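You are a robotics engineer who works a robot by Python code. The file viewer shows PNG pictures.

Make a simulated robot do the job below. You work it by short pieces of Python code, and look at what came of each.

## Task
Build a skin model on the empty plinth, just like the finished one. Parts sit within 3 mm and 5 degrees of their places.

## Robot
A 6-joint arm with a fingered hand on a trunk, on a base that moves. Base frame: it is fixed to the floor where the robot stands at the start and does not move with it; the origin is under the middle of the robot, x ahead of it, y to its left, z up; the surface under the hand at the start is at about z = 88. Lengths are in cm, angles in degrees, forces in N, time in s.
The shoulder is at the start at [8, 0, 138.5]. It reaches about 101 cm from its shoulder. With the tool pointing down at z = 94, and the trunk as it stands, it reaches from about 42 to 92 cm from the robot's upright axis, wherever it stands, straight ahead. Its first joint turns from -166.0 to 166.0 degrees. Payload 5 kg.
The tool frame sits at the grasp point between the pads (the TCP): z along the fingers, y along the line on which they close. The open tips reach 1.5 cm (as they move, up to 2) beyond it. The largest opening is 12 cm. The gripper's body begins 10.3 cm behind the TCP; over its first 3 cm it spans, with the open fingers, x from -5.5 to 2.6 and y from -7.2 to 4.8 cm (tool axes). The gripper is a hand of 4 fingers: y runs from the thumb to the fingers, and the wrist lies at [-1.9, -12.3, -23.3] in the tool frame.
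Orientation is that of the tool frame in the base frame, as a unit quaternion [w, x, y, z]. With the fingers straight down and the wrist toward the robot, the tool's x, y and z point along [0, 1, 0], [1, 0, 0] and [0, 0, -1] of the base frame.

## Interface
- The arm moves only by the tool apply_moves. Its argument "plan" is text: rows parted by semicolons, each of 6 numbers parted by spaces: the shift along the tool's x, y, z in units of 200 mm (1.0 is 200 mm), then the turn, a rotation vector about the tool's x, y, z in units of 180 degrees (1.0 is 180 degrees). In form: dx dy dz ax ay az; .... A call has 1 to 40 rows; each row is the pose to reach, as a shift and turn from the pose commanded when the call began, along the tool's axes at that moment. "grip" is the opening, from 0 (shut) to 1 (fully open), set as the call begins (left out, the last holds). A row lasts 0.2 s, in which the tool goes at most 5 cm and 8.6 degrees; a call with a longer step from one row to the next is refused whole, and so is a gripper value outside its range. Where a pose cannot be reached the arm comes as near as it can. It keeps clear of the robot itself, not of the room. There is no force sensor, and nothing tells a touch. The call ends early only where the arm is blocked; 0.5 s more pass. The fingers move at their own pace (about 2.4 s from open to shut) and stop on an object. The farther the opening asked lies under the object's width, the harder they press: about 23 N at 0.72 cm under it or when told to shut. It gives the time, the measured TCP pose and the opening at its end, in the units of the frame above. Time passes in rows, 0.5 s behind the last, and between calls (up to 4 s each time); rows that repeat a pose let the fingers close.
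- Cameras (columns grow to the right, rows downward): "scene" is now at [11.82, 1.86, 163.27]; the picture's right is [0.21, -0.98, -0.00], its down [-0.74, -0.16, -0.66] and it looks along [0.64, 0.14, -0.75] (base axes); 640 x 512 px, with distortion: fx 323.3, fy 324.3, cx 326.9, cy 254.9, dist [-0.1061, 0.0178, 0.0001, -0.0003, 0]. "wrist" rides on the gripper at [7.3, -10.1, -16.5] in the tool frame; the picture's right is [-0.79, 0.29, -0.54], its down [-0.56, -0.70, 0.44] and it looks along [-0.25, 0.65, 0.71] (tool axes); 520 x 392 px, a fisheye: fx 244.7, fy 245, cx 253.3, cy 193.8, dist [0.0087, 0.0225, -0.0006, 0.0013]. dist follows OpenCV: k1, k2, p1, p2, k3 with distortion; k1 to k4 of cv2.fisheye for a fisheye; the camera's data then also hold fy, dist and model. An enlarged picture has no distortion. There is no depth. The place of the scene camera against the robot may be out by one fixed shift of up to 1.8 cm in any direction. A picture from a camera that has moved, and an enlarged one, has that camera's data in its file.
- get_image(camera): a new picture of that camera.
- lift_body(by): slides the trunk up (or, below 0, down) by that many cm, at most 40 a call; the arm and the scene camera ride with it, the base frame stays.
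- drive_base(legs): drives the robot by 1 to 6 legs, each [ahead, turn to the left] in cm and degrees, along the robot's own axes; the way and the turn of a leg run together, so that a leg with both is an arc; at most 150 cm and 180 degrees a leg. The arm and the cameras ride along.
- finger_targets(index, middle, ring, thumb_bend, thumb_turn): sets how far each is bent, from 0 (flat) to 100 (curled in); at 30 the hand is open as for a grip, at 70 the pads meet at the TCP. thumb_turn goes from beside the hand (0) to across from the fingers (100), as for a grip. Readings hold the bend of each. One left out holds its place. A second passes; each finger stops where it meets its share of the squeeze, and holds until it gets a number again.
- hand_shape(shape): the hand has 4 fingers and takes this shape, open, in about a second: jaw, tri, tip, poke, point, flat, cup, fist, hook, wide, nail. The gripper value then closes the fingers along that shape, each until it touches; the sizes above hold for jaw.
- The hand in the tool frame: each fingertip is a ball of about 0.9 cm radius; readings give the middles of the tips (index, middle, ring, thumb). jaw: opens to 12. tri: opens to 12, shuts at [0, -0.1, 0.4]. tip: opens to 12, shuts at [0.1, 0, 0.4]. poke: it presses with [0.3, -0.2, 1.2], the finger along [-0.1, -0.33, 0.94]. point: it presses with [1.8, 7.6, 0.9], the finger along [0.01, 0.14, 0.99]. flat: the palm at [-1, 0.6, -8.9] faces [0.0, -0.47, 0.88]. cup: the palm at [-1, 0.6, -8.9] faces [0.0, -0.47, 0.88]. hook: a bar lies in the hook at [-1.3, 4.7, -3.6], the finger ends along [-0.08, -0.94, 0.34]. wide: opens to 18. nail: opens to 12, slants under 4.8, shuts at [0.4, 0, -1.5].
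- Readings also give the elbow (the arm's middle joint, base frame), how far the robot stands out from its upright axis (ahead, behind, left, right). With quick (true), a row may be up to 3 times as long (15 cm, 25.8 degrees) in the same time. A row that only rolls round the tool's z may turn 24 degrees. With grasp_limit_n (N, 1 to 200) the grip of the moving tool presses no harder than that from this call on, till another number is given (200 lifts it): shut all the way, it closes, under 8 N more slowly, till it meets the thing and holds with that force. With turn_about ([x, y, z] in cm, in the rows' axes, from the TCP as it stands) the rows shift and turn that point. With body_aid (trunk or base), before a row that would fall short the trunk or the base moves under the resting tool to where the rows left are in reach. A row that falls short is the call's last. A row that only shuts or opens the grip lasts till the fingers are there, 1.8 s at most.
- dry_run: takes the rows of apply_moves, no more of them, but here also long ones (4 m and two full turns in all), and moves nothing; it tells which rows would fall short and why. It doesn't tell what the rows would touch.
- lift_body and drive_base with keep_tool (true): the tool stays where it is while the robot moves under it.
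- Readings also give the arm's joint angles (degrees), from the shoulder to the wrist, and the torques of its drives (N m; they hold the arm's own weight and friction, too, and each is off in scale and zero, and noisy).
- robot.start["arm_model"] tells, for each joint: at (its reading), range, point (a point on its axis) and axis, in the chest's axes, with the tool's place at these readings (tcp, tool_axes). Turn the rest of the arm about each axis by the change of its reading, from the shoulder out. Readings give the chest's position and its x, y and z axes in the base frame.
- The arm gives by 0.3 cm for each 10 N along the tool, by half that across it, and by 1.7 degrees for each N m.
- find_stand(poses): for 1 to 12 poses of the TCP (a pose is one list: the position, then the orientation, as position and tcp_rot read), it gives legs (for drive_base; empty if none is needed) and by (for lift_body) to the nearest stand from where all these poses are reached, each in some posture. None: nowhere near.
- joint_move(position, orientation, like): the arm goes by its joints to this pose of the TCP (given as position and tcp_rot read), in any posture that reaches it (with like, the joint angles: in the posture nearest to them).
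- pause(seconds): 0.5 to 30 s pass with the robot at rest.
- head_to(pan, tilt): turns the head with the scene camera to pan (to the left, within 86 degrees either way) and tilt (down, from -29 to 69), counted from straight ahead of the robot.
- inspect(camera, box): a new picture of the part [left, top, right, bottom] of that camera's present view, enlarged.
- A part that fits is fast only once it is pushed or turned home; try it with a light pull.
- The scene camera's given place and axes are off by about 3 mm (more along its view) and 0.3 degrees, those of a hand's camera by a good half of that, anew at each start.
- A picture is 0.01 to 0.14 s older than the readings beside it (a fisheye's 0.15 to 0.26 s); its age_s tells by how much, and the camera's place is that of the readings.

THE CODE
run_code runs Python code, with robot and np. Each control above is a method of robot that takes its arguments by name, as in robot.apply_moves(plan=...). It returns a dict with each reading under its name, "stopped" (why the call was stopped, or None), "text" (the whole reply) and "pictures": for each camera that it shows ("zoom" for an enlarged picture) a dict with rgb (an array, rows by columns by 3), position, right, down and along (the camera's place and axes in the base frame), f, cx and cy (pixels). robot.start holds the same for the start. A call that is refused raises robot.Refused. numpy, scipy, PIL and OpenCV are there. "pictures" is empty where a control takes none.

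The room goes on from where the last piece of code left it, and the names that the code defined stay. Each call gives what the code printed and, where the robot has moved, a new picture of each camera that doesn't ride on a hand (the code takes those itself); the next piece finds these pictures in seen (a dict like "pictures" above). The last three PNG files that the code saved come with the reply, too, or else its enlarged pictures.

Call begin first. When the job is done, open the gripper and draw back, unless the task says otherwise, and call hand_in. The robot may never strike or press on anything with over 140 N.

Request:
begin()

```text
The code runs in /workdir/runs/start0.
time: 0.0
position: [69.63, -16.7, 118.37]
tcp_rot: [0.0, 0.707, 0.707, 0.0]
width: 11.97
shape: jaw
bend: [30.0, 30.0, 30.0, 30.0, 97.0]
fingertips: [[0.78, 6.83, 0.44], [-1.39, 6.88, 0.54], [-3.64, 6.88, -0.02], [0.02, -6.92, 0.22]]
joint angles: [20.6, 47.6, 0.0, 103.3, 13.5, -115.1, -10.9]
joint torques: [-0.25, 20.03, 0.29, 6.89, 0.79, 1.33, -0.49]
elbow: [38.46, -11.28, 114.15]
trunk travel left (down, up): [-66.4, 17.6]
robot x, y, heading: [0.35, 0.19, 0.1]
stands out: [78.7, 29.6, 33.8, 33.8]
chest position: [-0.04, 0.1, 138.46]
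chest axes: [[1.0, 0.0, -0.0001], [0.0, 1.0, 0.0001], [0.0001, -0.0001, 1.0]]
head pan, tilt: [12.0, 48.7]
at 0 s; pictures: scene
```

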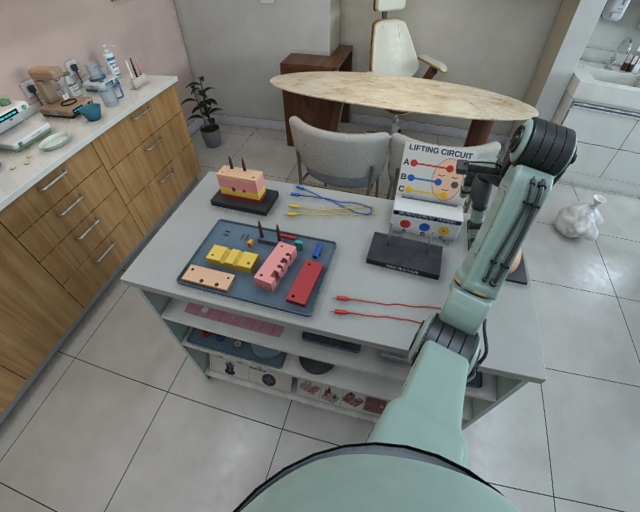

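```python
from PIL import Image
print(robot.start.keys())
print({k:v for k,v in robot.start.items() if k not in('pictures','text')})
def sv(p,name):
    Image.fromarray(np.asarray(p['rgb']).astype(np.uint8)).save(name)
r=robot.inspect(camera='scene',box=[195,140,295,220]);p=r['pictures']['zoom'];sv(p,'a.png');print({k:v for k,v in p.items() if k!='rgb'},p['rgb'].shape)
r=robot.inspect(camera='scene',box=[170,200,340,330]);sv(r['pictures']['zoom'],'b.png')
r=robot.inspect(camera='scene',box=[350,190,470,290]);sv(r['pictures']['zoom'],'c.png')
```

```text
dict_keys(['stopped', 'text', 'time', 'position', 'tcp_rot', 'width', 'shape', 'bend', 'fingertips', 'joint angles', 'joint torques', 'elbow', 'trunk travel left (down, up)', 'robot x, y, heading', 'stands out', 'chest position', 'chest axes', 'head pan, tilt', 'pictures', 'arm_model'])
{'stopped': None, 'time': 0.0, 'position': [69.63, -16.7, 118.37], 'tcp_rot': [0.0, 0.707, 0.707, 0.0], 'width': 11.97, 'shape': 'jaw', 'bend': [30.0, 30.0, 30.0, 30.0, 97.0], 'fingertips': [[0.78, 6.83, 0.44], [-1.39, 6.88, 0.54], [-3.64, 6.88, -0.02], [0.02, -6.92, 0.22]], 'joint angles': [20.6, 47.6, 0.0, 103.3, 13.5, -115.1, -10.9], 'joint torques': [-0.25, 20.03, 0.29, 6.89, 0.79, 1.33, -0.49], 'elbow': [38.46, -11.28, 114.15], 'trunk travel left (down, up)': [-66.4, 17.6], 'robot x, y, heading': [0.35, 0.19, 0.1], 'stands out': [78.7, 29.6, 33.8, 33.8], 'chest position': [-0.04, 0.1, 138.46], 'chest axes': [[1.0, 0.0, -0.0001], [0.0, 1.0, 0.0001], [0.0001, -0.0001, 1.0]], 'head pan, tilt': [12.0, 48.7], 'arm_model': {'at': [20.62, 47.65, 0.0, 103.3, 13.52, -115.13, -10.89], 'range': [[-164.0, 164.0], [-66.0, 124.0], [0.0, 0.0], [2.0, 147.0], [-164.0, 164.0], [-115.0, 115.0], [-172.0, 172.0]], 'point': [[7.98, 0.01, 10.51], [7.98, 0.01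, 0.01], [16.43, -3.17, -8.22], [38.59, -11.5, -24.55], [46.7, -14.55, -16.92], [57.2, -18.5, 3.28], [61.41, -18.51, -2.31]], 'axis': [[0.0001, -0.0001, -1.0], [-0.3521, -0.936, 0.0], [0.0, 0.0, 0.0], [-0.3521, -0.936, 0.0], [0.4544, -0.1709, 0.8743], [-0.151, -0.982, -0.1135], [0.6018, -0.0002, -0.7987]], 'slides': [False, False, False, False, False, False, False], 'tcp': [69.49, -16.57, -20.02], 'tool_axes': [[0.0001, 1.0, -0.0002], [1.0, -0.0001, 0.0], [0.0, -0.0002, -1.0]]}}
{'position': array([ 11.82,   1.86, 163.27]), 'right': array([ 2.088e-01, -9.780e-01, -1.000e-04]), 'down': array([-0.7352, -0.1569, -0.6595]), 'along': array([ 0.6449,  0.1377, -0.7517]), 'f': 1986.3, 'cx': 836.1, 'cy': 726.0, 'age_s': 0.023} (512, 640, 3)
at 0 s; pictures: a.png, b.png, c.png
```

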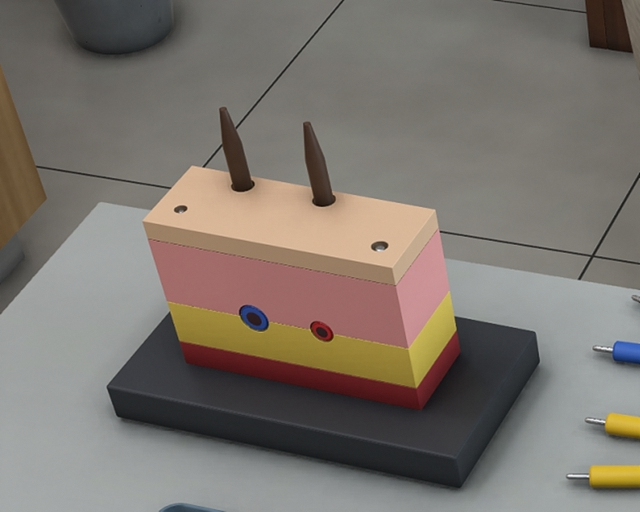

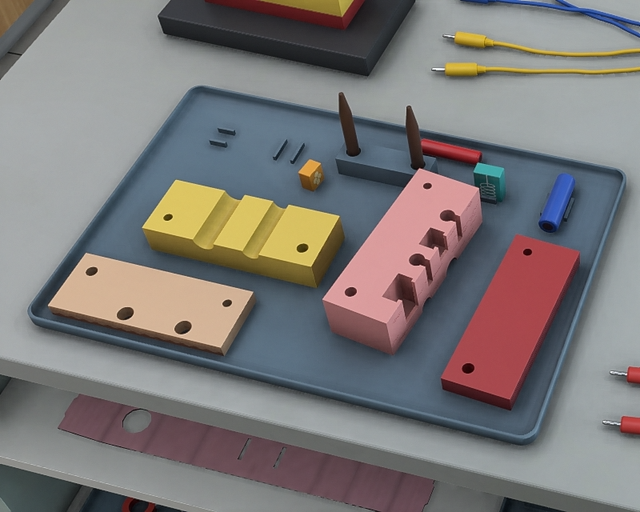

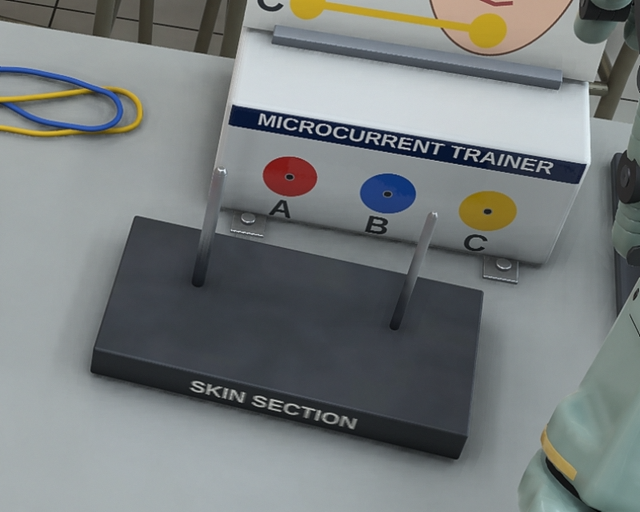

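```python
r=robot.inspect(camera='scene',box=[215,210,285,266]);sv(r['pictures']['zoom'],'a.png')
r=robot.inspect(camera='scene',box=[255,220,335,300]);sv(r['pictures']['zoom'],'b.png')
r=robot.get_image(camera='wrist');print(r['pictures'].keys());p=r['pictures']['wrist'];sv(p,'c.png');print({k:v for k,v in p.items() if k!='rgb'})
print(r['text'])
```

```text
dict_keys(['wrist'])
{'position': array([ 59.25,  -9.16, 134.8 ]), 'right': array([ 0.2882, -0.7888,  0.5428]), 'down': array([-0.7001, -0.5604, -0.4426]), 'along': array([ 0.6534, -0.2525, -0.7138]), 'f': 244.7, 'cx': 253.3, 'cy': 193.8, 'fy': 245.0, 'dist': array([ 0.0087,  0.0225, -0.0006,  0.0013]), 'model': 'fisheye', 'age_s': 0.197}
taken
at 0 s; pictures: a.png, b.png, c.png
```

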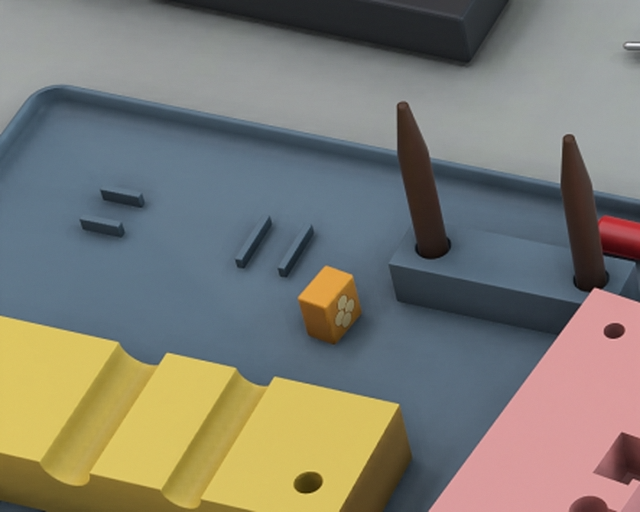

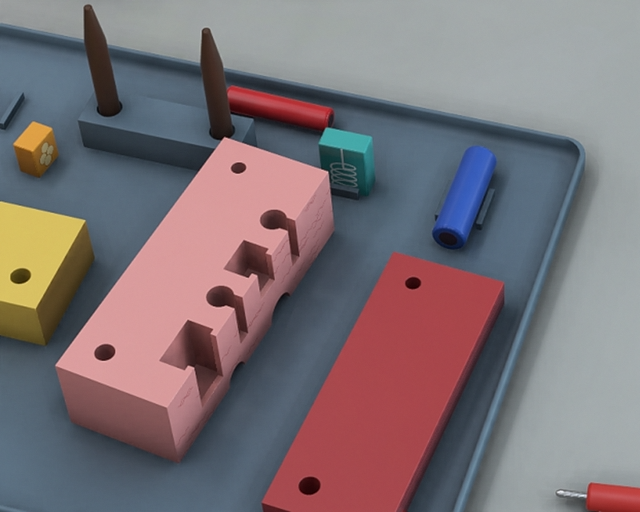

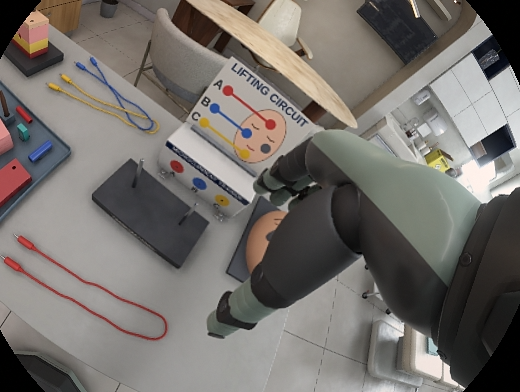

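```python
import cv2, pickle
from scipy.spatial.transform import Rotation as Rot
np.set_printoptions(precision=3,suppress=True,linewidth=160)
def Rc(p): return np.array([p['right'],p['down'],p['along']],float).T
def ray(p,uv):
    uv=np.atleast_2d(np.array(uv,float))
    K=np.array([[p['f'],0,p['cx']],[0,p.get('fy',p['f']),p['cy']],[0,0,1]],float)
    if p.get('model')=='fisheye':
        n=cv2.fisheye.undistortPoints(uv.reshape(-1,1,2),K,np.array(p['dist'],float)).reshape(-1,2)
    elif 'dist' in p:
        n=cv2.undistortPointsIter(uv.reshape(-1,1,2),K,np.array(p['dist'],float),None,None,(3,100,1e-9)).reshape(-1,2)
    else:
        n=(uv-[p['cx'],p['cy']])/[K[0,0],K[1,1]]
    d=np.c_[n,np.ones(len(n))]@Rc(p).T
    return d/np.linalg.norm(d,axis=1)[:,None]
def onz(p,uv,z):
    d=ray(p,uv);o=np.array(p['position'],float)
    return o+d*((z-o[2])/d[:,2])[:,None]
def proj(p,X):
    X=np.atleast_2d(np.array(X,float));c=(X-p['position'])@Rc(p)
    K=np.array([[p['f'],0,p['cx']],[0,p.get('fy',p['f']),p['cy']],[0,0,1]],float)
    if p.get('model')=='fisheye':
        r=np.hypot(c[:,0],c[:,1]);th=np.arctan2(r,c[:,2]);k=p['dist']
        td=th*(1+k[0]*th**2+k[1]*th**4+k[2]*th**6+k[3]*th**8)
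        n=c[:,:2]*(td/np.maximum(r,1e-9))[:,None]
    else:
        n=c[:,:2]/c[:,2:]
        if 'dist' in p:
            k=p['dist'];r2=(n**2).sum(1);x,y=n.T;f=1+k[0]*r2+k[1]*r2**2+k[4]*r2**3
            n=np.c_[x*f+2*k[2]*x*y+k[3]*(r2+2*x*x),y*f+k[2]*(r2+2*y*y)+2*k[3]*x*y]
    return n*[K[0,0],K[1,1]]+[K[0,2],K[1,2]]
def tri(obs):
    A=np.zeros((3,3));b=np.zeros(3)
    for p,uv in obs:
        d=ray(p,uv)[0];M=np.eye(3)-np.outer(d,d);A+=M;b+=M@np.array(p['position'])
    X=np.linalg.solve(A,b)
    return X,[float(np.round(np.linalg.norm(np.cross(X-p['position'],ray(p,uv)[0])),3)) for p,uv in obs]
S0=robot.start['pictures']['scene'];W0=p
print({k:v for k,v in S0.items() if k!='rgb'})
for n,uv,z in [('table FL',(121,280),88),('table FR',(546,381),88),('table BL',(211,172),88),('plinth FL',(366,262),88),('plinth FR',(439,278),88),('postL',(388,246),90),('postR',(425,253),90),('fin pl FL',(210,204),88),('fin pl FR',(265,215),88),('tan',(208,276),89),('yel',(232,257),90),('pink',(276,262),91),('red',(306,281),89),('blue',(318,250),89),('art',(289,237),89),('teal',(299,245),89),('orange',(250,242),89),('hair1',(261,237),90),('hair2',(279,240),90)]:
    print(n,onz(S0,uv,z)[0])
print(onz(W0,[(92,199),(178,267),(134,187),(181,224)],90))
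```

```text
{'position': array([ 11.82,   1.86, 163.27]), 'right': array([ 0.209, -0.978, -0.   ]), 'down': array([-0.735, -0.157, -0.659]), 'along': array([ 0.645,  0.138, -0.752]), 'f': 323.3, 'cx': 326.9, 'cy': 254.9, 'fy': 324.3, 'dist': array([-0.106,  0.018,  0.   , -0.   ,  0.   ]), 'model': 'radial', 'age_s': 0.023}
table FL [53.561 74.439 88.   ]
table FR [ 47.792 -44.887  88.   ]
table BL [110.58   71.548  88.   ]
plinth FL [76.077  3.41  88.   ]
plinth FR [ 74.46  -18.615  88.   ]
postL [82.217 -2.491 90.   ]
postR [ 81.704 -13.929  90.   ]
fin pl FL [91.639 62.667 88.   ]
fin pl FR [89.962 40.654 88.   ]
tan [60.242 47.842 89.   ]
yel [67.866 43.181 90.   ]
pink [68.021 29.085 91.   ]
red [64.619 19.241 89.   ]
blue [76.931 18.581 89.   ]
art [80.463 28.985 89.   ]
teal [77.743 24.902 89.   ]
orange [75.756 40.568 89.   ]
hair1 [77.693 37.38  90.   ]
hair2 [77.618 31.336 90.   ]
[[ 75.551   4.131  90.   ]
 [ 73.864 -16.645  90.   ]
 [ 82.946  -0.943  90.   ]
 [ 82.033 -13.126  90.   ]]
at 0 s; pictures: none, as the robot has not moved
```

```python
from scipy.optimize import least_squares
AM=robot.start['arm_model']
JI=[0,1,3,4,5,6]
AT=np.array(AM['at']);RG=np.array(AM['range']);PT=np.array(AM['point']);AX=np.array(AM['axis'])
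def fk(q,full=False):
    R=np.eye(3);t=np.zeros(3);pts=[]
    for i in JI:
        pts.append(R@PT[i]+t)
        Ri=Rot.from_rotvec(AX[i]/np.linalg.norm(AX[i])*np.radians(q[i]-AT[i])).as_matrix()
        t=t+R@(PT[i]-Ri@PT[i]);R=R@Ri
    P=R@np.array(AM['tcp'])+t;Rt=R@np.array(AM['tool_axes']).T
    return (P,Rt,np.array(pts)) if full else (P,Rt)
def q2R(q): return Rot.from_quat([q[1],q[2],q[3],q[0]]).as_matrix()
def R2q(R):
    q=Rot.from_matrix(R).as_quat();return [float(q[3]),float(q[0]),float(q[1]),float(q[2])]
ST={'r':robot.start}
def chest():
    r=ST['r'];return np.array(r['chest position']),np.array(r['chest axes']).T
def ik(P,R,q0=None,ch=None):
    c,C=ch if ch is not None else chest()
    Pc=C.T@(np.array(P)-c);Rcc=C.T@R
    q0=np.array(ST['r']['joint angles'] if q0 is None else q0,float)
    def f(x):
        q=np.zeros(7);q[JI]=x;p_,R_=fk(q)
        return np.r_[p_-Pc,30*Rot.from_matrix(R_@Rcc.T).as_rotvec()]
    lo,hi=RG[JI,0],RG[JI,1]
    s=least_squares(f,np.clip(q0[JI],lo+.01,hi-.01),bounds=(lo,hi),max_nfev=60)
    q=np.zeros(7);q[JI]=s.x
    pts=fk(q,True)[2]@C.T+c
    return q,float(np.linalg.norm(s.fun)),pts
RD=np.array([[0,1,0],[1,0,0],[0,0,-1.]]).T
def Rz(a): return Rot.from_euler('z',a,degrees=True).as_matrix()
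def Ry(a): return Rot.from_euler('y',a,degrees=True).as_matrix()
def Rx(a): return Rot.from_euler('x',a,degrees=True).as_matrix()
c0=chest()
for dz in (0,15):
  for P in ([78,-8,93],[68,10,91],[60,30,90]):
    for yaw in (-135,-90,-45,0,45,90,135,180):
        best=min((ik(P,Rz(yaw)@RD,q0,(c0[0]+[0,0,dz],c0[1])) for q0 in ([0,40,0,60,0,-90,0],[0,40,0,60,60,-90,60],[0,40,0,60,-60,-90,-60])),key=lambda s:round(s[1],2))
        print(dz,P,yaw,best[0].round(0),round(best[1],2),'elbow',best[2][2].round(0))
```

```text
0 [78, -8, 93] -135 [  -1.   69.    0.   12.  -25. -102.  135.] 4.06 elbow [ 47.   1. 127.]
0 [78, -8, 93] -90 [ -4.  51.   0.  46. -37. -98.  88.] 0.0 elbow [ 42.   2. 116.]
0 [78, -8, 93] -45 [  1.  36.   0.  75. -25. -83.  41.] 0.0 elbow [ 35.  -0. 108.]
0 [78, -8, 93] 0 [ 10.  34.   0.  79.   6. -76.  -9.] 0.0 elbow [ 33.  -4. 107.]
0 [78, -8, 93] 45 [ 16.  45.   0.  59.  32. -84. -59.] 0.0 elbow [ 38.  -9. 112.]
0 [78, -8, 93] 90 [  16.   68.    0.   12.   35.  -88. -109.] 2.22 elbow [ 46. -11. 127.]
0 [78, -8, 93] 135 [  11.   70.    0.   12.   21. -103. -145.] 7.12 elbow [ 47.  -7. 128.]
0 [78, -8, 93] 180 [   5.   70.    0.   13.   -3. -109.  172.] 7.94 elbow [ 47.  -3. 128.]
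0 [68, 10, 91] -135 [ -16.   62.    0.   21.  -18. -115.  149.] 0.44 elbow [ 44.  11. 123.]
0 [68, 10, 91] -90 [ -21.   39.    0.   67.  -38. -115.   97.] 0.0 elbow [ 34.  10. 109.]
0 [68, 10, 91] -45 [-19.  25.   0.  91. -33. -96.  55.] 0.0 elbow [ 27.   7. 103.]
0 [68, 10, 91] 0 [ -9.  19.   0. 100.  -6. -82.   8.] 0.0 elbow [ 25.   3. 101.]
0 [68, 10, 91] 45 [  0.  25.   0.  91.  25. -88. -40.] 0.0 elbow [ 28.   0. 103.]
0 [68, 10, 91] 90 [   2.   38.    0.   67.   38. -104.  -82.] 0.0 elbow [ 36.  -1. 109.]
0 [68, 10, 91] 135 [  -2.   58.    0.   30.   28. -112. -128.] 0.0 elbow [ 44.   1. 120.]
0 [68, 10, 91] 180 [  -9.   66.    0.   12.    6. -113. -170.] 1.58 elbow [ 46.   6. 126.]
0 [60, 30, 90] -135 [ -34.   65.    0.   12.   -7. -113.  168.] 0.58 elbow [ 40.  22. 125.]
0 [60, 30, 90] -90 [ -40.   49.    0.   43.  -31. -115.  122.] 2.03 elbow [ 33.  21. 115.]
0 [60, 30, 90] -45 [ -42.   29.    0.   82.  -38. -105.   74.] 0.0 elbow [ 25.  15. 105.]
0 [60, 30, 90] 0 [-35.  19.   0.  99. -20. -86.  31.] 0.0 elbow [ 22.  10. 101.]
0 [60, 30, 90] 45 [-24.  19.   0.  98.  13. -82. -19.] 0.0 elbow [ 23.   7. 101.]
0 [60, 30, 90] 90 [-18.  30.   0.  81.  35. -96. -64.] 0.0 elbow [ 30.   7. 105.]
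0 [60, 30, 90] 135 [ -20.   46.    0.   51.   36. -111. -106.] 0.0 elbow [ 38.  11. 113.]
0 [60, 30, 90] 180 [ -26.   65.    0.   12.   16. -110. -153.] 0.74 elbow [ 43.  17. 125.]
15 [78, -8, 93] -135 [ -1.  58.   0.  12. -24. -88. 139.] 8.17 elbow [ 45.   1. 135.]
15 [78, -8, 93] -90 [ -3.  56.   0.  12. -39. -72. 107.] 2.07 elbow [ 44.   2. 134.]
15 [78, -8, 93] -45 [  1.  35.   0.  52. -29. -61.  52.] 0.0 elbow [ 34.  -0. 122.]
15 [78, -8, 93] 0 [ 10.  32.   0.  57.   7. -52. -12.] 0.0 elbow [ 32.  -4. 121.]
15 [78, -8, 93] 45 [ 16.  55.   0.  12.  40. -54. -82.] 0.05 elbow [ 42. -10. 133.]
15 [78, -8, 93] 90 [  15.   57.    0.   12.   36.  -75. -116.] 6.47 elbow [ 43. -10. 135.]
15 [78, -8, 93] 135 [  11.   60.    0.   12.   20.  -89. -149.] 10.97 elbow [ 44.  -7. 136.]
15 [78, -8, 93] 180 [  5.  60.   0.  12.  -3. -95. 172.] 11.7 elbow [ 45.  -3. 136.]
15 [68, 10, 91] -135 [-16.  55.   0.  12. -17. -95. 153.] 4.04 elbow [ 42.  10. 133.]
15 [68, 10, 91] -90 [-21.  42.   0.  36. -34. -92. 114.] 0.0 elbow [ 36.  11. 126.]
15 [68, 10, 91] -45 [-19.  22.   0.  70. -34. -76.  68.] 0.0 elbow [ 26.   6. 117.]
15 [68, 10, 91] 0 [ -9.  15.   0.  80.  -7. -59.  11.] 0.0 elbow [ 22.   2. 115.]
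15 [68, 10, 91] 45 [  0.  22.   0.  70.  28. -67. -51.] 0.0 elbow [ 27.   0. 117.]
15 [68, 10, 91] 90 [  2.  41.   0.  37.  37. -82. -99.] 0.0 elbow [ 38.  -1. 125.]
15 [68, 10, 91] 135 [  -2.   55.    0.   12.   26.  -89. -138.] 3.97 elbow [ 44.   1. 133.]
15 [68, 10, 91] 180 [  -9.   56.    0.   12.    6.  -97. -172.] 6.03 elbow [ 43.   6. 134.]
15 [60, 30, 90] -135 [-34.  55.   0.  12.  -7. -97. 169.] 5.25 elbow [ 37.  20. 133.]
15 [60, 30, 90] -90 [-40.  53.   0.  12. -27. -89. 136.] 1.33 elbow [ 35.  22. 132.]
15 [60, 30, 90] -45 [-42.  28.   0.  59. -37. -85.  89.] 0.0 elbow [ 25.  15. 119.]
15 [60, 30, 90] 0 [-35.  15.   0.  78. -23. -64.  40.] 0.0 elbow [ 20.   8. 115.]
15 [60, 30, 90] 45 [-24.  16.   0.  77.  15. -59. -25.] 0.0 elbow [ 21.   6. 115.]
15 [60, 30, 90] 90 [-18.  29.   0.  56.  36. -76. -78.] 0.0 elbow [ 30.   7. 120.]
15 [60, 30, 90] 135 [ -20.   53.    0.   12.   33.  -82. -125.] 1.71 elbow [ 41.  12. 132.]
15 [60, 30, 90] 180 [ -26.   55.    0.   12.   16.  -94. -156.] 5.39 elbow [ 40.  16. 133.]
at 0 s; pictures: none, as the robot has not moved
```

```python
def upd(r):
    if 'position' in r: ST['r']=r
    if r.get('stopped'): print('STOPPED:',r['stopped'])
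    return r
def pose():
    r=ST['r'];return np.array(r['position'],float),q2R(r['tcp_rot'])
def rows_to(wps,v=3.5,w=7.0,ease=True):
    P0,R0=pose();rows=[];Pa,Ra=P0,R0
    for P,R in wps:
        P=np.array(P,float);rv=Rot.from_matrix(Ra.T@R).as_rotvec()
        n=max(np.linalg.norm(P-Pa)/v,np.degrees(np.linalg.norm(rv))/w)
        n=max(1,int(np.ceil(n)))
        ss=np.arange(1,n+1)/n
        if ease and n>=3:
            wt=np.r_[.5,np.ones(n-1),.5];ss=np.cumsum(wt)/wt.sum()
        for s in ss:
            rows.append((Pa+s*(P-Pa),Ra@Rot.from_rotvec(rv*s).as_matrix()))
        Pa,Ra=P,R
    return rows
def plan_txt(rows,P0,R0):
    return ';'.join(' '.join('%.5f'%x for x in np.r_[R0.T@(P-P0)/20,Rot.from_matrix(R0.T@R).as_rotvec()/np.pi]) for P,R in rows)
def check(rows):
    q=np.array(ST['r']['joint angles']);worst=0;ez=999
    for P,R in rows:
        q,e,pts=ik(P,R,q);worst=max(worst,e);ez=min(ez,pts[2][2])
    return worst,q,ez
def run_rows(rows,**kw):
    P0,R0=pose()
    for i in range(0,len(rows),24):
        ch=rows[i:i+24]
        r=upd(robot.apply_moves(plan=plan_txt(ch,P0,R0),**kw));kw.pop('grip',None)
        P0,R0=ch[-1]
        if r.get('stopped'): break
    return r
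def go(P,R=None,v=3.5,w=7.0,via=(),tol=0.3,quiet=False,**kw):
    R=pose()[1] if R is None else R
    rows=rows_to(list(via)+[(P,R)],v,w)
    e,q,ez=check(rows)
    if e>tol: raise RuntimeError('IK fails %.2f %s'%(e,q))
    r=run_rows(rows,**kw)
    p_,R_=pose()
    if not quiet: print('at',p_,'err',(p_-P).round(2),'rot',np.degrees(Rot.from_matrix(R_@R.T).as_rotvec()).round(2),'w',r['width'],'q',r['joint angles'])
    return r
def wrist(name=None):
    r=robot.get_image(camera='wrist');p=r['pictures']['wrist']
    if name: sv(p,name)
    return p
def scene(name=None):
    r=robot.get_image(camera='scene');p=r['pictures']['scene']
    if name: sv(p,name)
    return p
def zoom(cam,box,name=None):
    p=robot.inspect(camera=cam,box=[int(round(b)) for b in box])['pictures']['zoom']
    if name: sv(p,name)
    return p
r=go([62,-8,112],Rz(20)@RD)
print(r['text'])
W1=wrist('a.png')
print(onz(S0,[(0,425),(100,290),(195,165)],0))
```

```text
Traceback (most recent call last):
  File "code5", line 57, in <module>
    r=go([62,-8,112],Rz(20)@RD)
  File "code5", line 40, in go
    if e>tol: raise RuntimeError('IK fails %.2f %s'%(e,q))
              ^^^^^^^^^^^^^^^^^^^^^^^^^^^^^^^^^^^^^^^^^^^^
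RuntimeError: IK fails 1.80 [  18.506   32.449    0.     117.856   25.551 -115.     -19.983]
at 0 s; pictures: none, as the robot has not moved
```

```python
print(onz(S0,[(0,425),(100,290),(195,165)],0))
r=upd(robot.lift_body(by=12));print(r['text'])
r=go([62,-8,112],Rz(20)@RD)
print(r['text'])
W1=wrist('a.png')
```

```text
[[  6.205 169.25    0.   ]
 [ 91.985 168.652   0.   ]
 [233.78  173.204   0.   ]]
time: 2.1
position: [69.51, -16.61, 130.31]
tcp_rot: [0.0, 0.707, 0.707, 0.0]
width: 11.97
shape: jaw
bend: [30.0, 30.0, 30.0, 30.0, 97.0]
fingertips: [[0.78, 6.83, 0.44], [-1.39, 6.88, 0.54], [-3.64, 6.88, -0.02], [0.02, -6.92, 0.22]]
joint angles: [20.6, 47.7, 0.0, 103.2, 13.5, -115.1, -10.9]
joint torques: [0.2, 20.51, 0.65, 6.26, 0.89, 1.22, -0.44]
elbow: [38.43, -11.44, 125.64]
trunk travel left (down, up): [-78.4, 5.6]
robot x, y, heading: [0.35, 0.19, 0.1]
stands out: [78.8, 29.6, 33.8, 33.8]
chest position: [-0.06, -0.03, 150.41]
chest axes: [[1.0, 0.0, -0.0004], [0.0, 1.0, 0.0001], [0.0004, -0.0001, 1.0]]
head pan, tilt: [12.0, 48.7]
at [ 62.08  -8.01 112.17] err [ 0.08 -0.01  0.17] rot [-0.16 -0.03  0.11] w 11.97 q [18.0, 21.7, 0.0, 113.5, 22.4, -103.4, -26.6]
time: 4.0
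position: [62.08, -8.01, 112.17]
tcp_rot: [0.001, 0.573, 0.82, -0.001]
width: 11.97
shape: jaw
bend: [30.0, 30.0, 30.0, 30.0, 97.0]
fingertips: [[0.78, 6.83, 0.44], [-1.39, 6.88, 0.54], [-3.64, 6.88, -0.02], [0.02, -6.92, 0.22]]
joint angles: [18.0, 21.7, 0.0, 113.5, 22.4, -103.4, -26.6]
joint torques: [0.32, 14.37, 0.07, 8.8, 1.29, 1.24, -0.47]
elbow: [25.59, -5.92, 114.02]
joints allow a turn about the tool's z of: [90.0, -40.0]
trunk travel left (down, up): [-78.4, 5.6]
robot x, y, heading: [0.35, 0.19, 0.1]
stands out: [71.5, 29.6, 33.8, 33.8]
chest position: [0.04, -0.03, 150.36]
chest axes: [[1.0, 0.0, 0.0001], [0.0, 1.0, -0.0001], [-0.0001, 0.0001, 1.0]]
head pan, tilt: [12.0, 48.7]
at 4 s; pictures: scene, a.png
```

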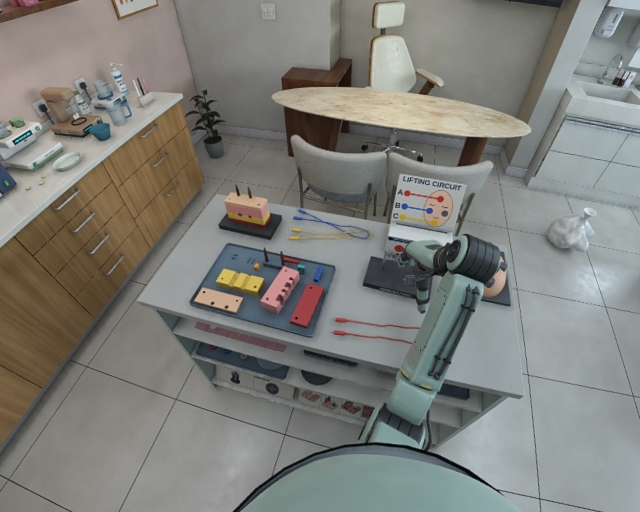

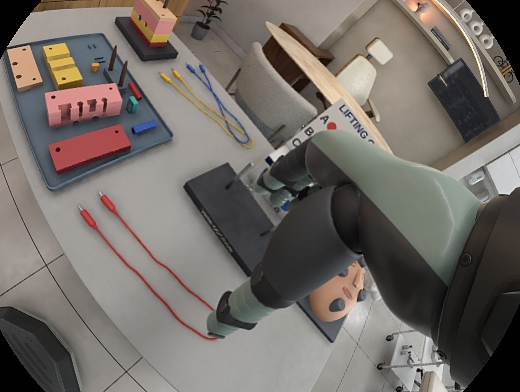

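```python
print(W1['position'])
for z in (10,25,35): print(z,onz(W1,[(8,306),(45,322),(70,348),(80,380)],z)[:,:2].round(0).tolist())
print('table edge',onz(W1,[(3,115),(40,215),(95,300),(170,388)],88))
zoom('wrist',[0,270,160,392],'a.png')
CAMP=np.array([7.3,-10.1,-16.5]);CAMR=np.array([[-0.79,0.29,-0.54],[-0.56,-0.70,0.44],[-0.25,0.65,0.71]]).T
P,R=pose();print(R.T@(W1['position']-P),R.T@Rc(W1))
CAMP=R.T@(W1['position']-P);CAMR=R.T@Rc(W1)
def campic(P,R):
    d=dict(W0);d.pop('rgb');C=R@CAMR;d.update(position=P+R@CAMP,right=C[:,0],down=C[:,1],along=C[:,2]);return d
rng=np.random.default_rng(0)
T=np.array([98.5,52,94]);ch=np.array([14,40,138.5]);res=[]
for i in range(20000):
    q=np.array([rng.uniform(-20,5),rng.uniform(55,95),0,rng.uniform(12,30),rng.uniform(-150,150),rng.uniform(-112,112),rng.uniform(-165,165)])
    P_,R_=fk(q);P_=P_+ch
    cp=P_+R_@CAMP
    if cp[0]<103 or P_[2]<108 or cp[2]<108: continue
    uv=proj(campic(P_,R_),T)[0]
    if not(40<uv[0]<240 and 40<uv[1]<260): continue
    d=cp-T;res.append((d[0]/np.linalg.norm(d),q,P_,cp,uv))
res.sort(key=lambda a:-a[0])
for a in res[:8]: print(round(a[0],2),a[1].round(0),a[2].round(0),a[3].round(0),a[4].round(0))
```

```text
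[ 49.87  -4.57 128.42]
10 [[17.0, 24.0], [27.0, 9.0], [29.0, -6.0], [22.0, -18.0]]
25 [[22.0, 20.0], [30.0, 7.0], [31.0, -6.0], [26.0, -17.0]]
35 [[24.0, 18.0], [32.0, 6.0], [33.0, -6.0], [28.0, -15.0]]
table edge [[ 51.722  36.977  88.   ]
 [ 50.428  13.951  88.   ]
 [ 50.254  -2.019  88.   ]
 [ 49.106 -19.597  88.   ]]
[  7.383 -10.291 -16.266] [[-0.789 -0.56  -0.251]
 [ 0.289 -0.7    0.653]
 [-0.541  0.443  0.715]]
0.21 [   2.   77.    0.   16.   27. -100.  101.] [ 96.  52. 109.] [105.  41. 124.] [224. 159.]
0.18 [-11.  78.   0.  20.   9. -99. 127.] [ 98.  61. 110.] [105.  54. 128.] [235. 135.]
0.17 [  -8.   81.    0.   20.   -9. -102.   88.] [ 97.  51. 112.] [105.  54. 131.] [203. 225.]
0.17 [   1.   83.    0.   17.    8. -109.  114.] [ 96.  46. 114.] [105.  39. 131.] [184. 224.]
0.17 [   5.   81.    0.   13. -132.  108.  -79.] [ 94.  55. 119.] [105.  40. 129.] [238.  60.]
0.17 [   2.   78.    0.   25. -146.  110.  -79.] [ 95.  54. 118.] [105.  43. 132.] [238. 113.]
0.16 [   5.   86.    0.   18.    9. -102.  118.] [101.  40. 118.] [106.  32. 137.] [234. 247.]
0.13 [  -1.   93.    0.   14.   16. -112.  107.] [ 96.  52. 127.] [105.  44. 144.] [208. 156.]
at 4 s; pictures: a.png
```

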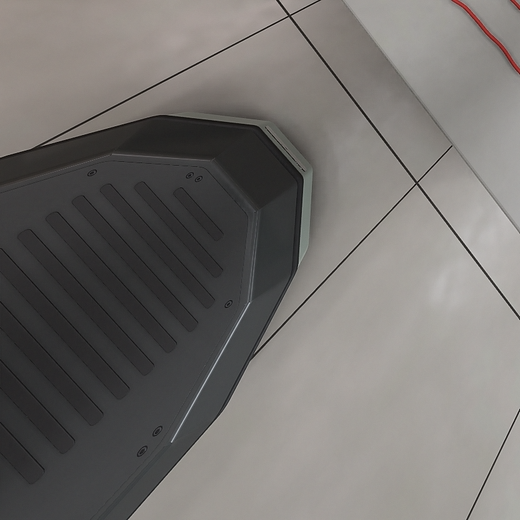

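```python
from scipy.optimize import minimize
HP=np.array([[0.8,6.9,1.4],[-3.6,7,1],[0,-7,1.2],[0,8.8,-5],[-5,8,-5],[0,-8,-4],[2.6,4.8,-10],[-5.5,4.8,-10],[10,-10,-15],[7,-13,-15],[7,-7,-15]])
def cost(x,bx):
    q=np.zeros(7);q[JI]=x[:6];ch=np.array([bx,40,x[6]])
    P_,R_,pts=fk(q,True);P_=P_+ch;cp=P_+R_@CAMP;d=cp-T
    uv=proj(campic(P_,R_),T)[0];h=P_+HP@R_.T
    pen=max(0,106-h[:,2].min())+max(0,112-(pts[2:5,2]+x[6]).min())+0.05*(max(0,35-uv[0])+max(0,uv[0]-230)+max(0,50-uv[1])+max(0,uv[1]-280))
    return -d[0]/np.linalg.norm(d)+0.2*pen
for bx in (10,14):
  out=[]
  for a in res[:8]:
    s=minimize(cost,np.r_[a[1][JI],135],args=(bx,),bounds=[(-60,60),(0,120),(14,140),(-160,160),(-112,112),(-168,168),(115,155)],method='Powell');out.append(s)
  out.sort(key=lambda s:s.fun)
  for s in out[:3]:
    q=np.zeros(7);q[JI]=s.x[:6];P_,R_=fk(q);P_=P_+[bx,40,s.x[6]]
    print(bx,round(s.fun,2),s.x.round(0),P_.round(0),(P_+R_@CAMP).round(0),proj(campic(P_,R_),T)[0].round(0))
```

```text
code8:14: OptimizeWarning: Initial guess is not within the specified bounds
  s=minimize(cost,np.r_[a[1][JI],135],args=(bx,),bounds=[(-60,60),(0,120),(14,140),(-160,160),(-112,112),(-168,168),(115,155)],method='Powell');out.append(s)
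10 -0.12 [ -1.  84.  20.   8. -98. 108. 133.] [ 98.  49. 112.] [103.  43. 131.] [230. 220.]
10 -0.12 [  1.  86.  18.   9. -98. 106. 131.] [ 99.  46. 112.] [103.  40. 131.] [230. 235.]
10 -0.12 [ -2.  83.  18.  13. -97. 117. 135.] [ 98.  51. 112.] [103.  43. 130.] [230. 191.]
14 -0.21 [  -2.   84.   17.    8. -101.  109.  135.] [100.  50. 112.] [107.  44. 130.] [230. 211.]
14 -0.21 [  -1.   83.   18.   12. -102.  108.  135.] [ 99.  51. 112.] [106.  43. 130.] [230. 199.]
14 -0.2 [  -3.   82.   18.   20. -102.  127.  135.] [ 99.  55. 113.] [106.  44. 129.] [230. 153.]
at 4 s; pictures: none, as the robot has not moved
```

```python
r=upd(robot.head_to(pan=70,tilt=50));S1=r['pictures']['scene'];sv(S1,'a.png')
r=upd(robot.head_to(pan=45,tilt=40));S2=r['pictures']['scene']
print(robot.find_stand(poses=[[100,60,110]+R2q(Rz(-150)@RD)]))
```

```text
Traceback (most recent call last):
  File "code9", line 2, in <module>
    r=upd(robot.head_to(pan=70,tilt=50));S1=r['pictures']['scene'];sv(S1,'a.png')
                                            ~~~~~~~~~~~~~^^^^^^^^^
KeyError: 'scene'
at 6 s; pictures: scene
```

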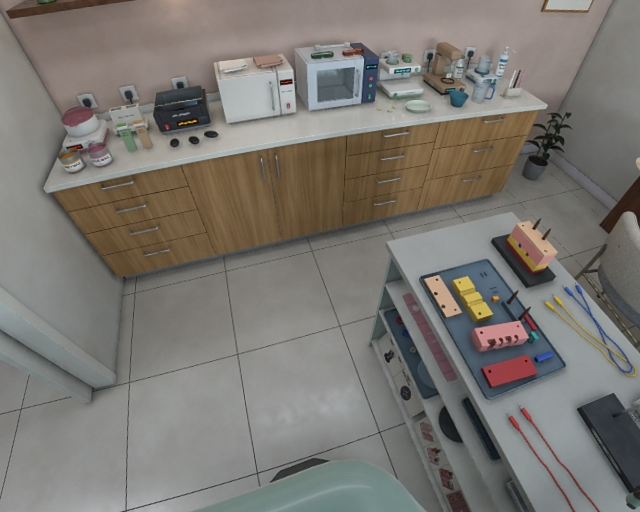

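```python
S1=seen['scene']
print('cab floor',onz(S1,[(123,278),(310,235),(503,190)],0))
print('counter',onz(S1,[(47,192),(300,145),(547,108)],88))
print('wall',onz(S1,[(115,383),(92,400),(123,280)],0))
print('table',onz(S1,[(386,243),(513,212),(520,510)],88), onz(S1,[(371,343)],0))
print('plant',onz(S1,[(530,180)],0),'chair',onz(S1,[(590,280),(625,215)],45))
print(robot.find_stand(poses=[[100,60,110]+R2q(Rz(-150)@RD)]))
```

```text
cab floor [[-83.85  175.428   0.   ]
 [ 51.236 168.927   0.   ]
 [229.28  163.318  -0.   ]]
counter [[-78.378 157.654  88.   ]
 [ 43.026 148.892  88.   ]
 [206.094 143.915  88.   ]]
wall [[-86.222  99.67    0.   ]
 [-98.903  93.697   0.   ]
 [-83.77  173.592   0.   ]]
table [[ 53.26   74.916  88.   ]
 [111.243  72.306  88.   ]
 [ 46.368  -8.333  88.   ]] [[57.672 75.144  0.   ]]
plant [[265.802 166.937   0.   ]] chair [[168.348  46.962  45.   ]
 [238.094  76.032  45.   ]]
{'stopped': None, 'text': 'legs: [[0.0, 51.3], [144.07, 0.0], [0.0, -51.3]]\nby: 0.0', 'legs': [[0.0, 51.3], [144.07, 0.0], [0.0, -51.3]], 'by': 0.0, 'pictures': {}}
at 6 s; pictures: scene
```

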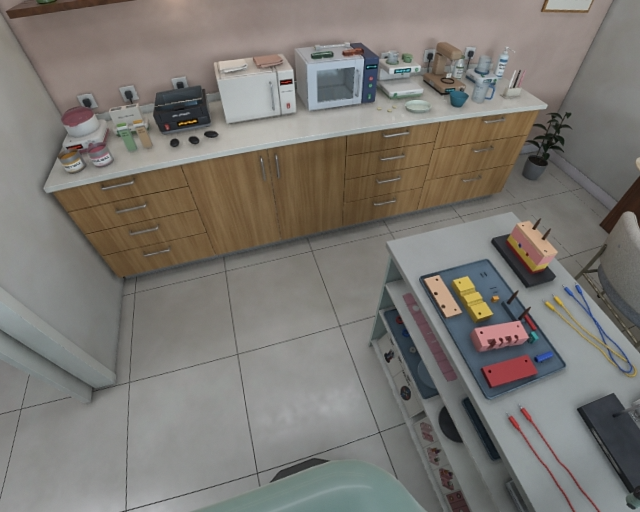

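```python
upd(robot.head_to(pan=-20,tilt=60))
r=upd(robot.drive_base(legs=[[0,90],[66,0]]));print(r['text'])
```

```text
time: 16.3
position: [10.61, 127.1, 112.07]
tcp_rot: [0.0, -0.164, 0.987, 0.0]
width: 11.97
shape: jaw
bend: [30.0, 30.0, 30.0, 30.0, 97.0]
fingertips: [[0.78, 6.83, 0.44], [-1.39, 6.88, 0.54], [-3.64, 6.88, -0.02], [0.02, -6.92, 0.22]]
joint angles: [18.0, 21.7, 0.0, 113.4, 22.4, -103.4, -26.6]
joint torques: [0.43, 13.77, 0.67, 8.9, 1.19, 1.31, -0.52]
elbow: [7.35, 90.9, 113.97]
trunk travel left (down, up): [-78.3, 5.7]
robot x, y, heading: [1.06, 65.79, 88.6]
stands out: [71.4, 29.6, 33.8, 33.8]
chest position: [1.14, 65.1, 150.39]
chest axes: [[0.0212, 0.9998, 0.0012], [-0.9998, 0.0212, 0.0], [0.0, -0.0012, 1.0]]
head pan, tilt: [-20.0, 60.1]
at 16 s; pictures: scene
```

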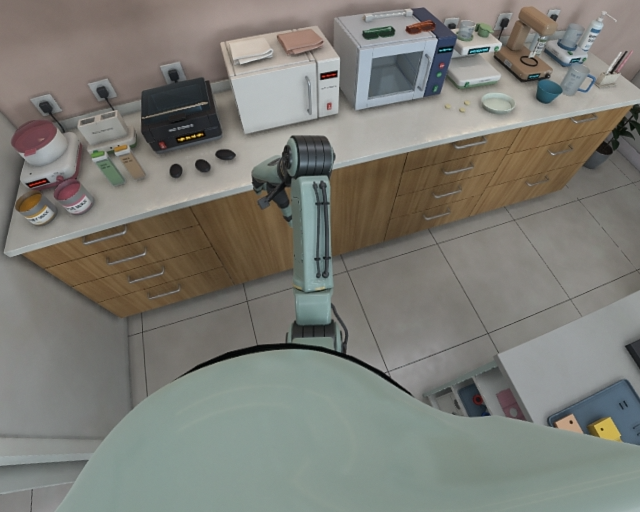

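```python
S2=seen['scene'];print(S2['position'])
print(tri([(S1,(47,192)),(S2,(7,255))]))
print(tri([(S1,(386,243)),(S2,(497,355))]))
print(tri([(S1,(405,131)),(S2,(480,140))]))
for z in (80,84):print(onz(S2,[(7,255),(250,190),(450,138),(635,100)],z))
print(onz(S2,[(128,318),(250,282),(440,226)],0))
```

```text
[  4.05  75.22 173.58]
(array([-81.818, 163.165,  85.113]), [0.458, 0.458])
(array([53.989, 75.917, 86.705]), [0.023, 0.023])
(array([108.091, 155.785,  79.987]), [0.359, 0.359])
[[-87.457 168.591  80.   ]
 [  6.434 162.826  80.   ]
 [ 95.141 161.05   80.   ]
 [217.192 155.753  80.   ]]
[[-83.546 164.6    84.   ]
 [  6.332 159.081  84.   ]
 [ 91.247 157.381  84.   ]
 [208.082 152.311  84.   ]]
[[-82.696 171.066   0.   ]
 [ -9.211 167.864   0.   ]
 [118.073 162.068   0.   ]]
at 16 s; pictures: none, as the robot has not moved
```

```python
r=upd(robot.drive_base(legs=[[79,-91]]));print(r['text'])
upd(robot.head_to(pan=-35,tilt=55));
```

```text
time: 21.8
position: [114.71, 104.69, 112.06]
tcp_rot: [0.001, 0.585, 0.811, -0.001]
width: 11.97
shape: jaw
bend: [30.0, 30.0, 30.0, 30.0, 97.0]
fingertips: [[0.78, 6.83, 0.44], [-1.39, 6.88, 0.54], [-3.64, 6.88, -0.02], [0.02, -6.92, 0.22]]
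joint angles: [18.0, 21.7, 0.0, 113.4, 22.4, -103.4, -26.6]
joint torques: [-0.24, 14.06, 0.5, 9.32, 1.25, 1.21, -0.47]
elbow: [78.37, 108.16, 114.01]
trunk travel left (down, up): [-78.3, 5.7]
robot x, y, heading: [52.59, 114.74, -1.9]
stands out: [71.5, 29.6, 33.8, 33.8]
chest position: [52.99, 114.49, 150.41]
chest axes: [[0.9996, -0.0296, 0.0002], [0.0296, 0.9996, 0.0], [-0.0002, 0.0, 1.0]]
head pan, tilt: [-20.0, 60.1]
cut short: leg 1
at 23 s; pictures: scene
```

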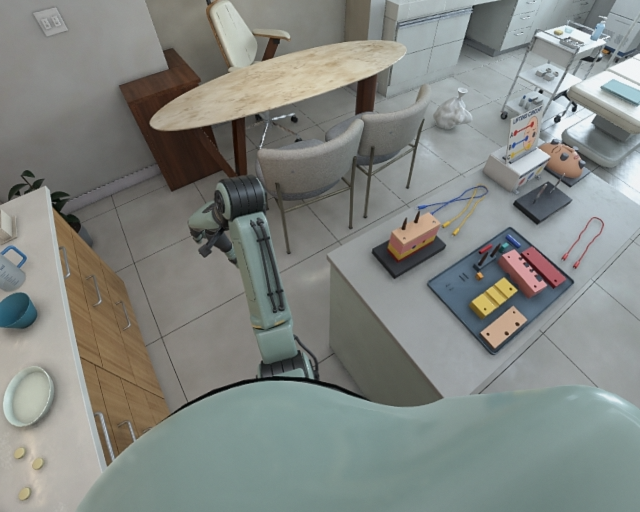

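```python
c_,C_=chest();T=np.array([98.5,52,93])
def cost(x):
    q=np.zeros(7);q[JI]=x[:6];ch=np.array([c_[0],c_[1],x[6]])
    P_,R_,pts=fk(q,True);P_=C_@P_+ch;R_=C_@R_;cp=P_+R_@CAMP;d=cp-T
    uv=proj(campic(P_,R_),T)[0];h=P_+HP@R_.T
    pen=max(0,106-h[:,2].min())+max(0,112-(pts[2:5,2]+x[6]).min())+0.05*(max(0,60-uv[0])+max(0,uv[0]-200)+max(0,70-uv[1])+max(0,uv[1]-260))
    return -d[0]/np.linalg.norm(d)+0.2*pen
out=[]
for i in range(14):
    x0=[rng.uniform(30,50),rng.uniform(65,85),20,rng.uniform(-20,60),-100,rng.uniform(20,160),140]
    out.append(minimize(cost,x0,bounds=[(-60,90),(0,120),(16,140),(-160,160),(-110,110),(-165,165),(125,155)],method='Powell'))
out.sort(key=lambda s:s.fun)
for s in out[:6]:
    q=np.zeros(7);q[JI]=s.x[:6];P_,R_=fk(q);P_=C_@P_+[c_[0],c_[1],s.x[6]];R_=C_@R_
    print(round(s.fun,2),s.x.round(0),P_.round(0),(P_+R_@CAMP).round(0),proj(campic(P_,R_),T)[0].round(0))
```

```text
-0.43 [  49.   78.   20.  -22. -108.   51.  139.] [101.  57. 110.] [114.  55. 126.] [200. 181.]
-0.33 [ 55.  78.  19. -16. -90.  40. 140.] [101.  49. 110.] [111.  51. 128.] [200. 254.]
-0.23 [  53.   78.   20.   20. -110.  135.  140.] [112.  60. 112.] [107.  46. 127.] [200.  70.]
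-0.19 [  60.   79.   20.   -6. -100.   43.  140.] [ 97.  51. 111.] [106.  48. 130.] [200. 215.]
-0.16 [ 61.  78.  20.  -6. -88.  29. 140.] [ 97.  46. 110.] [104.  48. 129.] [183. 260.]
-0.01 [ 67.  83.  19.  10. -91.  18. 134.] [ 96.  46. 111.] [ 99.  47. 131.] [200. 260.]
at 23 s; pictures: none, as the robot has not moved
```

```python
def jrows(q1,maxd=4.0,maxa=7.5):
    c,C=chest();q0=np.array(ST['r']['joint angles'],float);q1=np.array(q1,float)
    for n in range(2,200):
        ps=[fk(q0+(q1-q0)*s) for s in np.linspace(0,1,n+1)]
        if all(np.linalg.norm(a[0]-b[0])<maxd and np.degrees(Rot.from_matrix(a[1].T@b[1]).magnitude())<maxa for a,b in zip(ps,ps[1:])): break
    return [(C@P+c,C@R) for P,R in ps[1:]]
qv=np.zeros(7);qv[JI]=out[0].x[:6]
upd(robot.lift_body(by=-10))
qa=np.array(ST['r']['joint angles']);qb=qv.copy();qb[0]=qa[0];qb[1]+=4
rows=jrows(qb);print(min((P+HP@R.T)[:,2].min() for P,R in rows),[P.round(0).tolist() for P,R in rows[::4]])
r=run_rows(rows);print(r['position'],r['joint angles'])
rows=jrows(qv);print(min((P+HP@R.T)[:,2].min() for P,R in rows))
if min((P+HP@R.T)[:,2].min() for P,R in rows)>105.5:
    r=run_rows(rows);print(r['position'],r['joint angles'])
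F1=wrist('a.png')
```

```text
99.38417231118743 [[117.0, 103.0, 102.0], [123.0, 98.0, 103.0], [127.0, 93.0, 106.0], [128.0, 88.0, 111.0]]
[126.34, 85.33, 116.05] [18.2, 82.0, 0.0, 19.7, -22.2, -107.3, 50.9]
107.03852510392502
[100.48, 57.04, 111.24] [49.5, 80.7, 0.0, 15.3, -21.8, -105.9, 51.4]
at 31 s; pictures: scene, a.png
```

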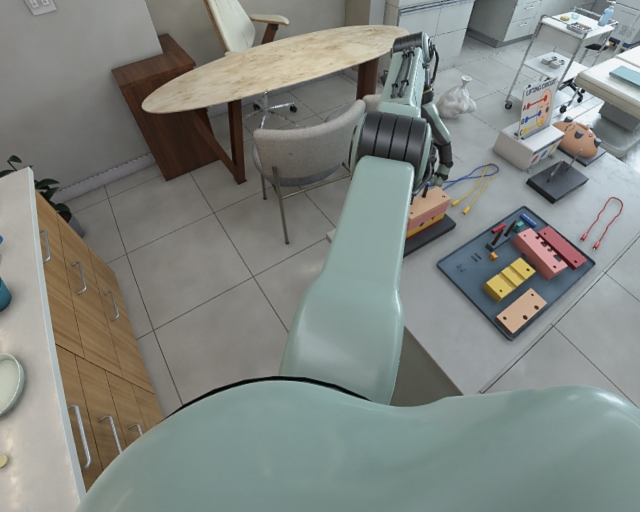

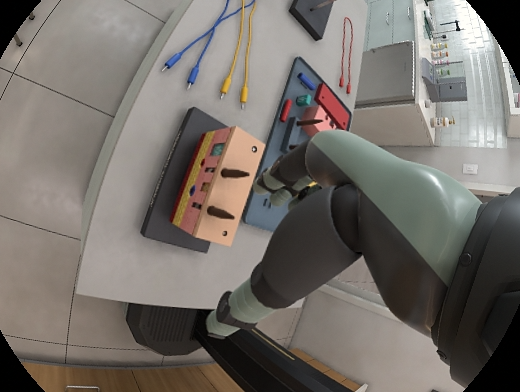

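```python
def svr(p,name,k=0,s=1):
    im=np.rot90(np.asarray(p['rgb']).astype(np.uint8),k)
    if s!=1: im=cv2.resize(np.ascontiguousarray(im),None,fx=s,fy=s,interpolation=cv2.INTER_CUBIC)
    Image.fromarray(im).save(name)
FZ=[zoom('wrist',b) for b in ([135,100,275,260],[165,115,252,190],[155,175,242,250])]
for z_,n in zip(FZ,'abc'): svr(z_,n+'.png',1,1.7);print(z_['rgb'].shape,z_['f'],z_['along'])
```

```text
(520, 520, 3) 705.9 [-0.624 -0.091 -0.776]
(520, 520, 3) 1350.4 [-0.624 -0.091 -0.776]
(520, 520, 3) 1350.4 [-0.624 -0.091 -0.776]
at 31 s; pictures: a.png, b.png, c.png
```

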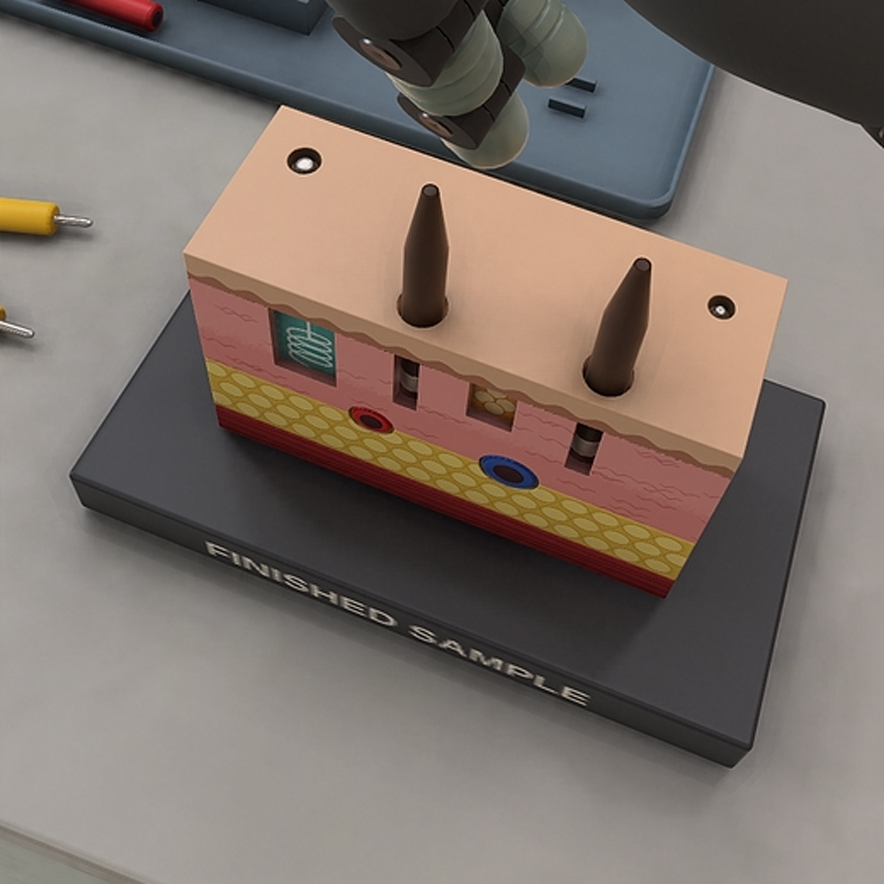

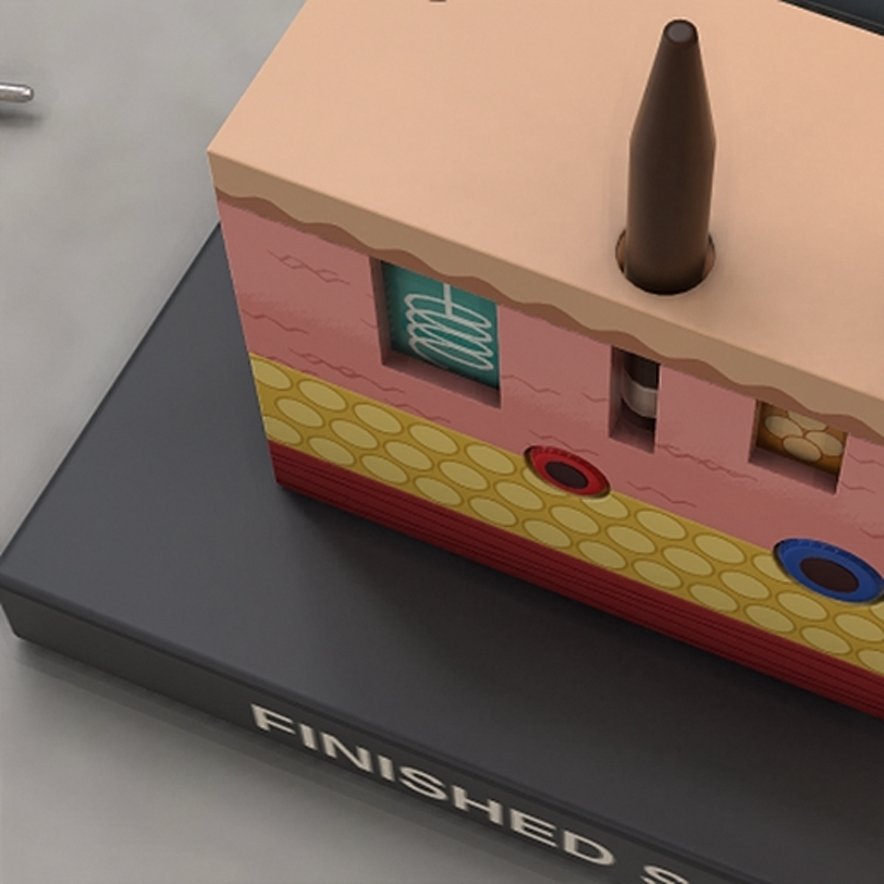

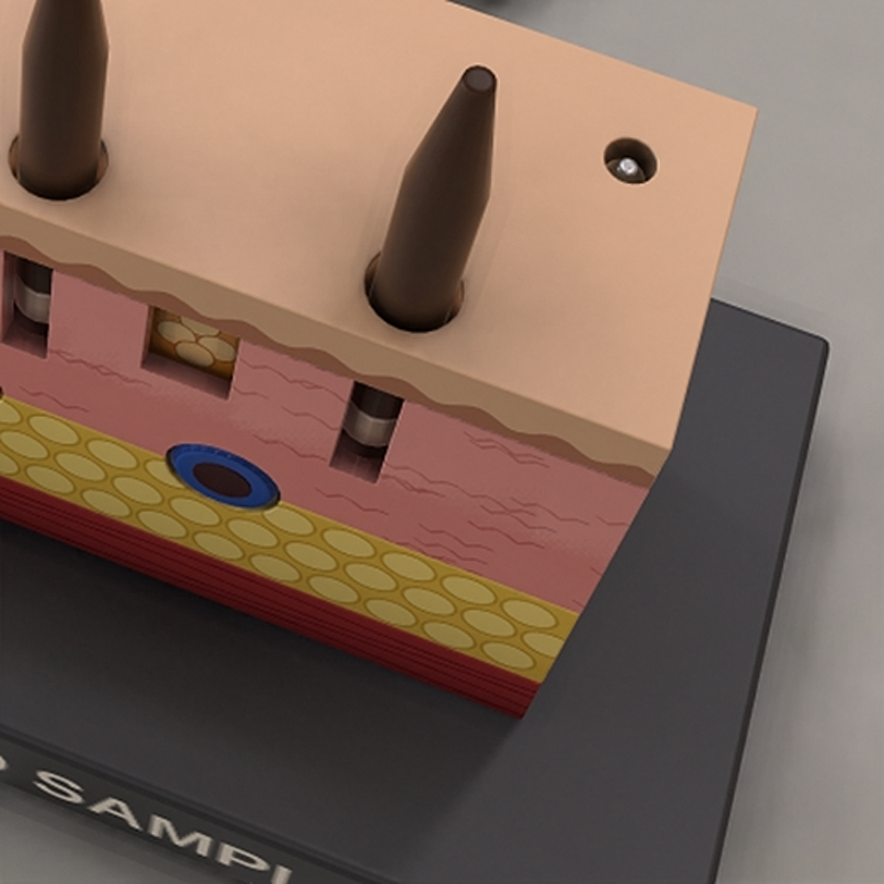

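```python
q2=np.array(ST['r']['joint angles']);q2[0]-=11;q2[3]=18;q2[1]=79
r=run_rows(jrows(q2));print(r['position'])
F2=wrist()
uv=proj(F2,[96.5,52,94])[0];print(uv)
FZ2=zoom('wrist',[uv[0]-60,uv[1]-60,uv[0]+60,uv[1]+60]);svr(FZ2,'a.png',1,1.7)
```

```text
[111.04, 65.63, 110.6]
[278.884 178.3  ]
at 33 s; pictures: scene, a.png
```

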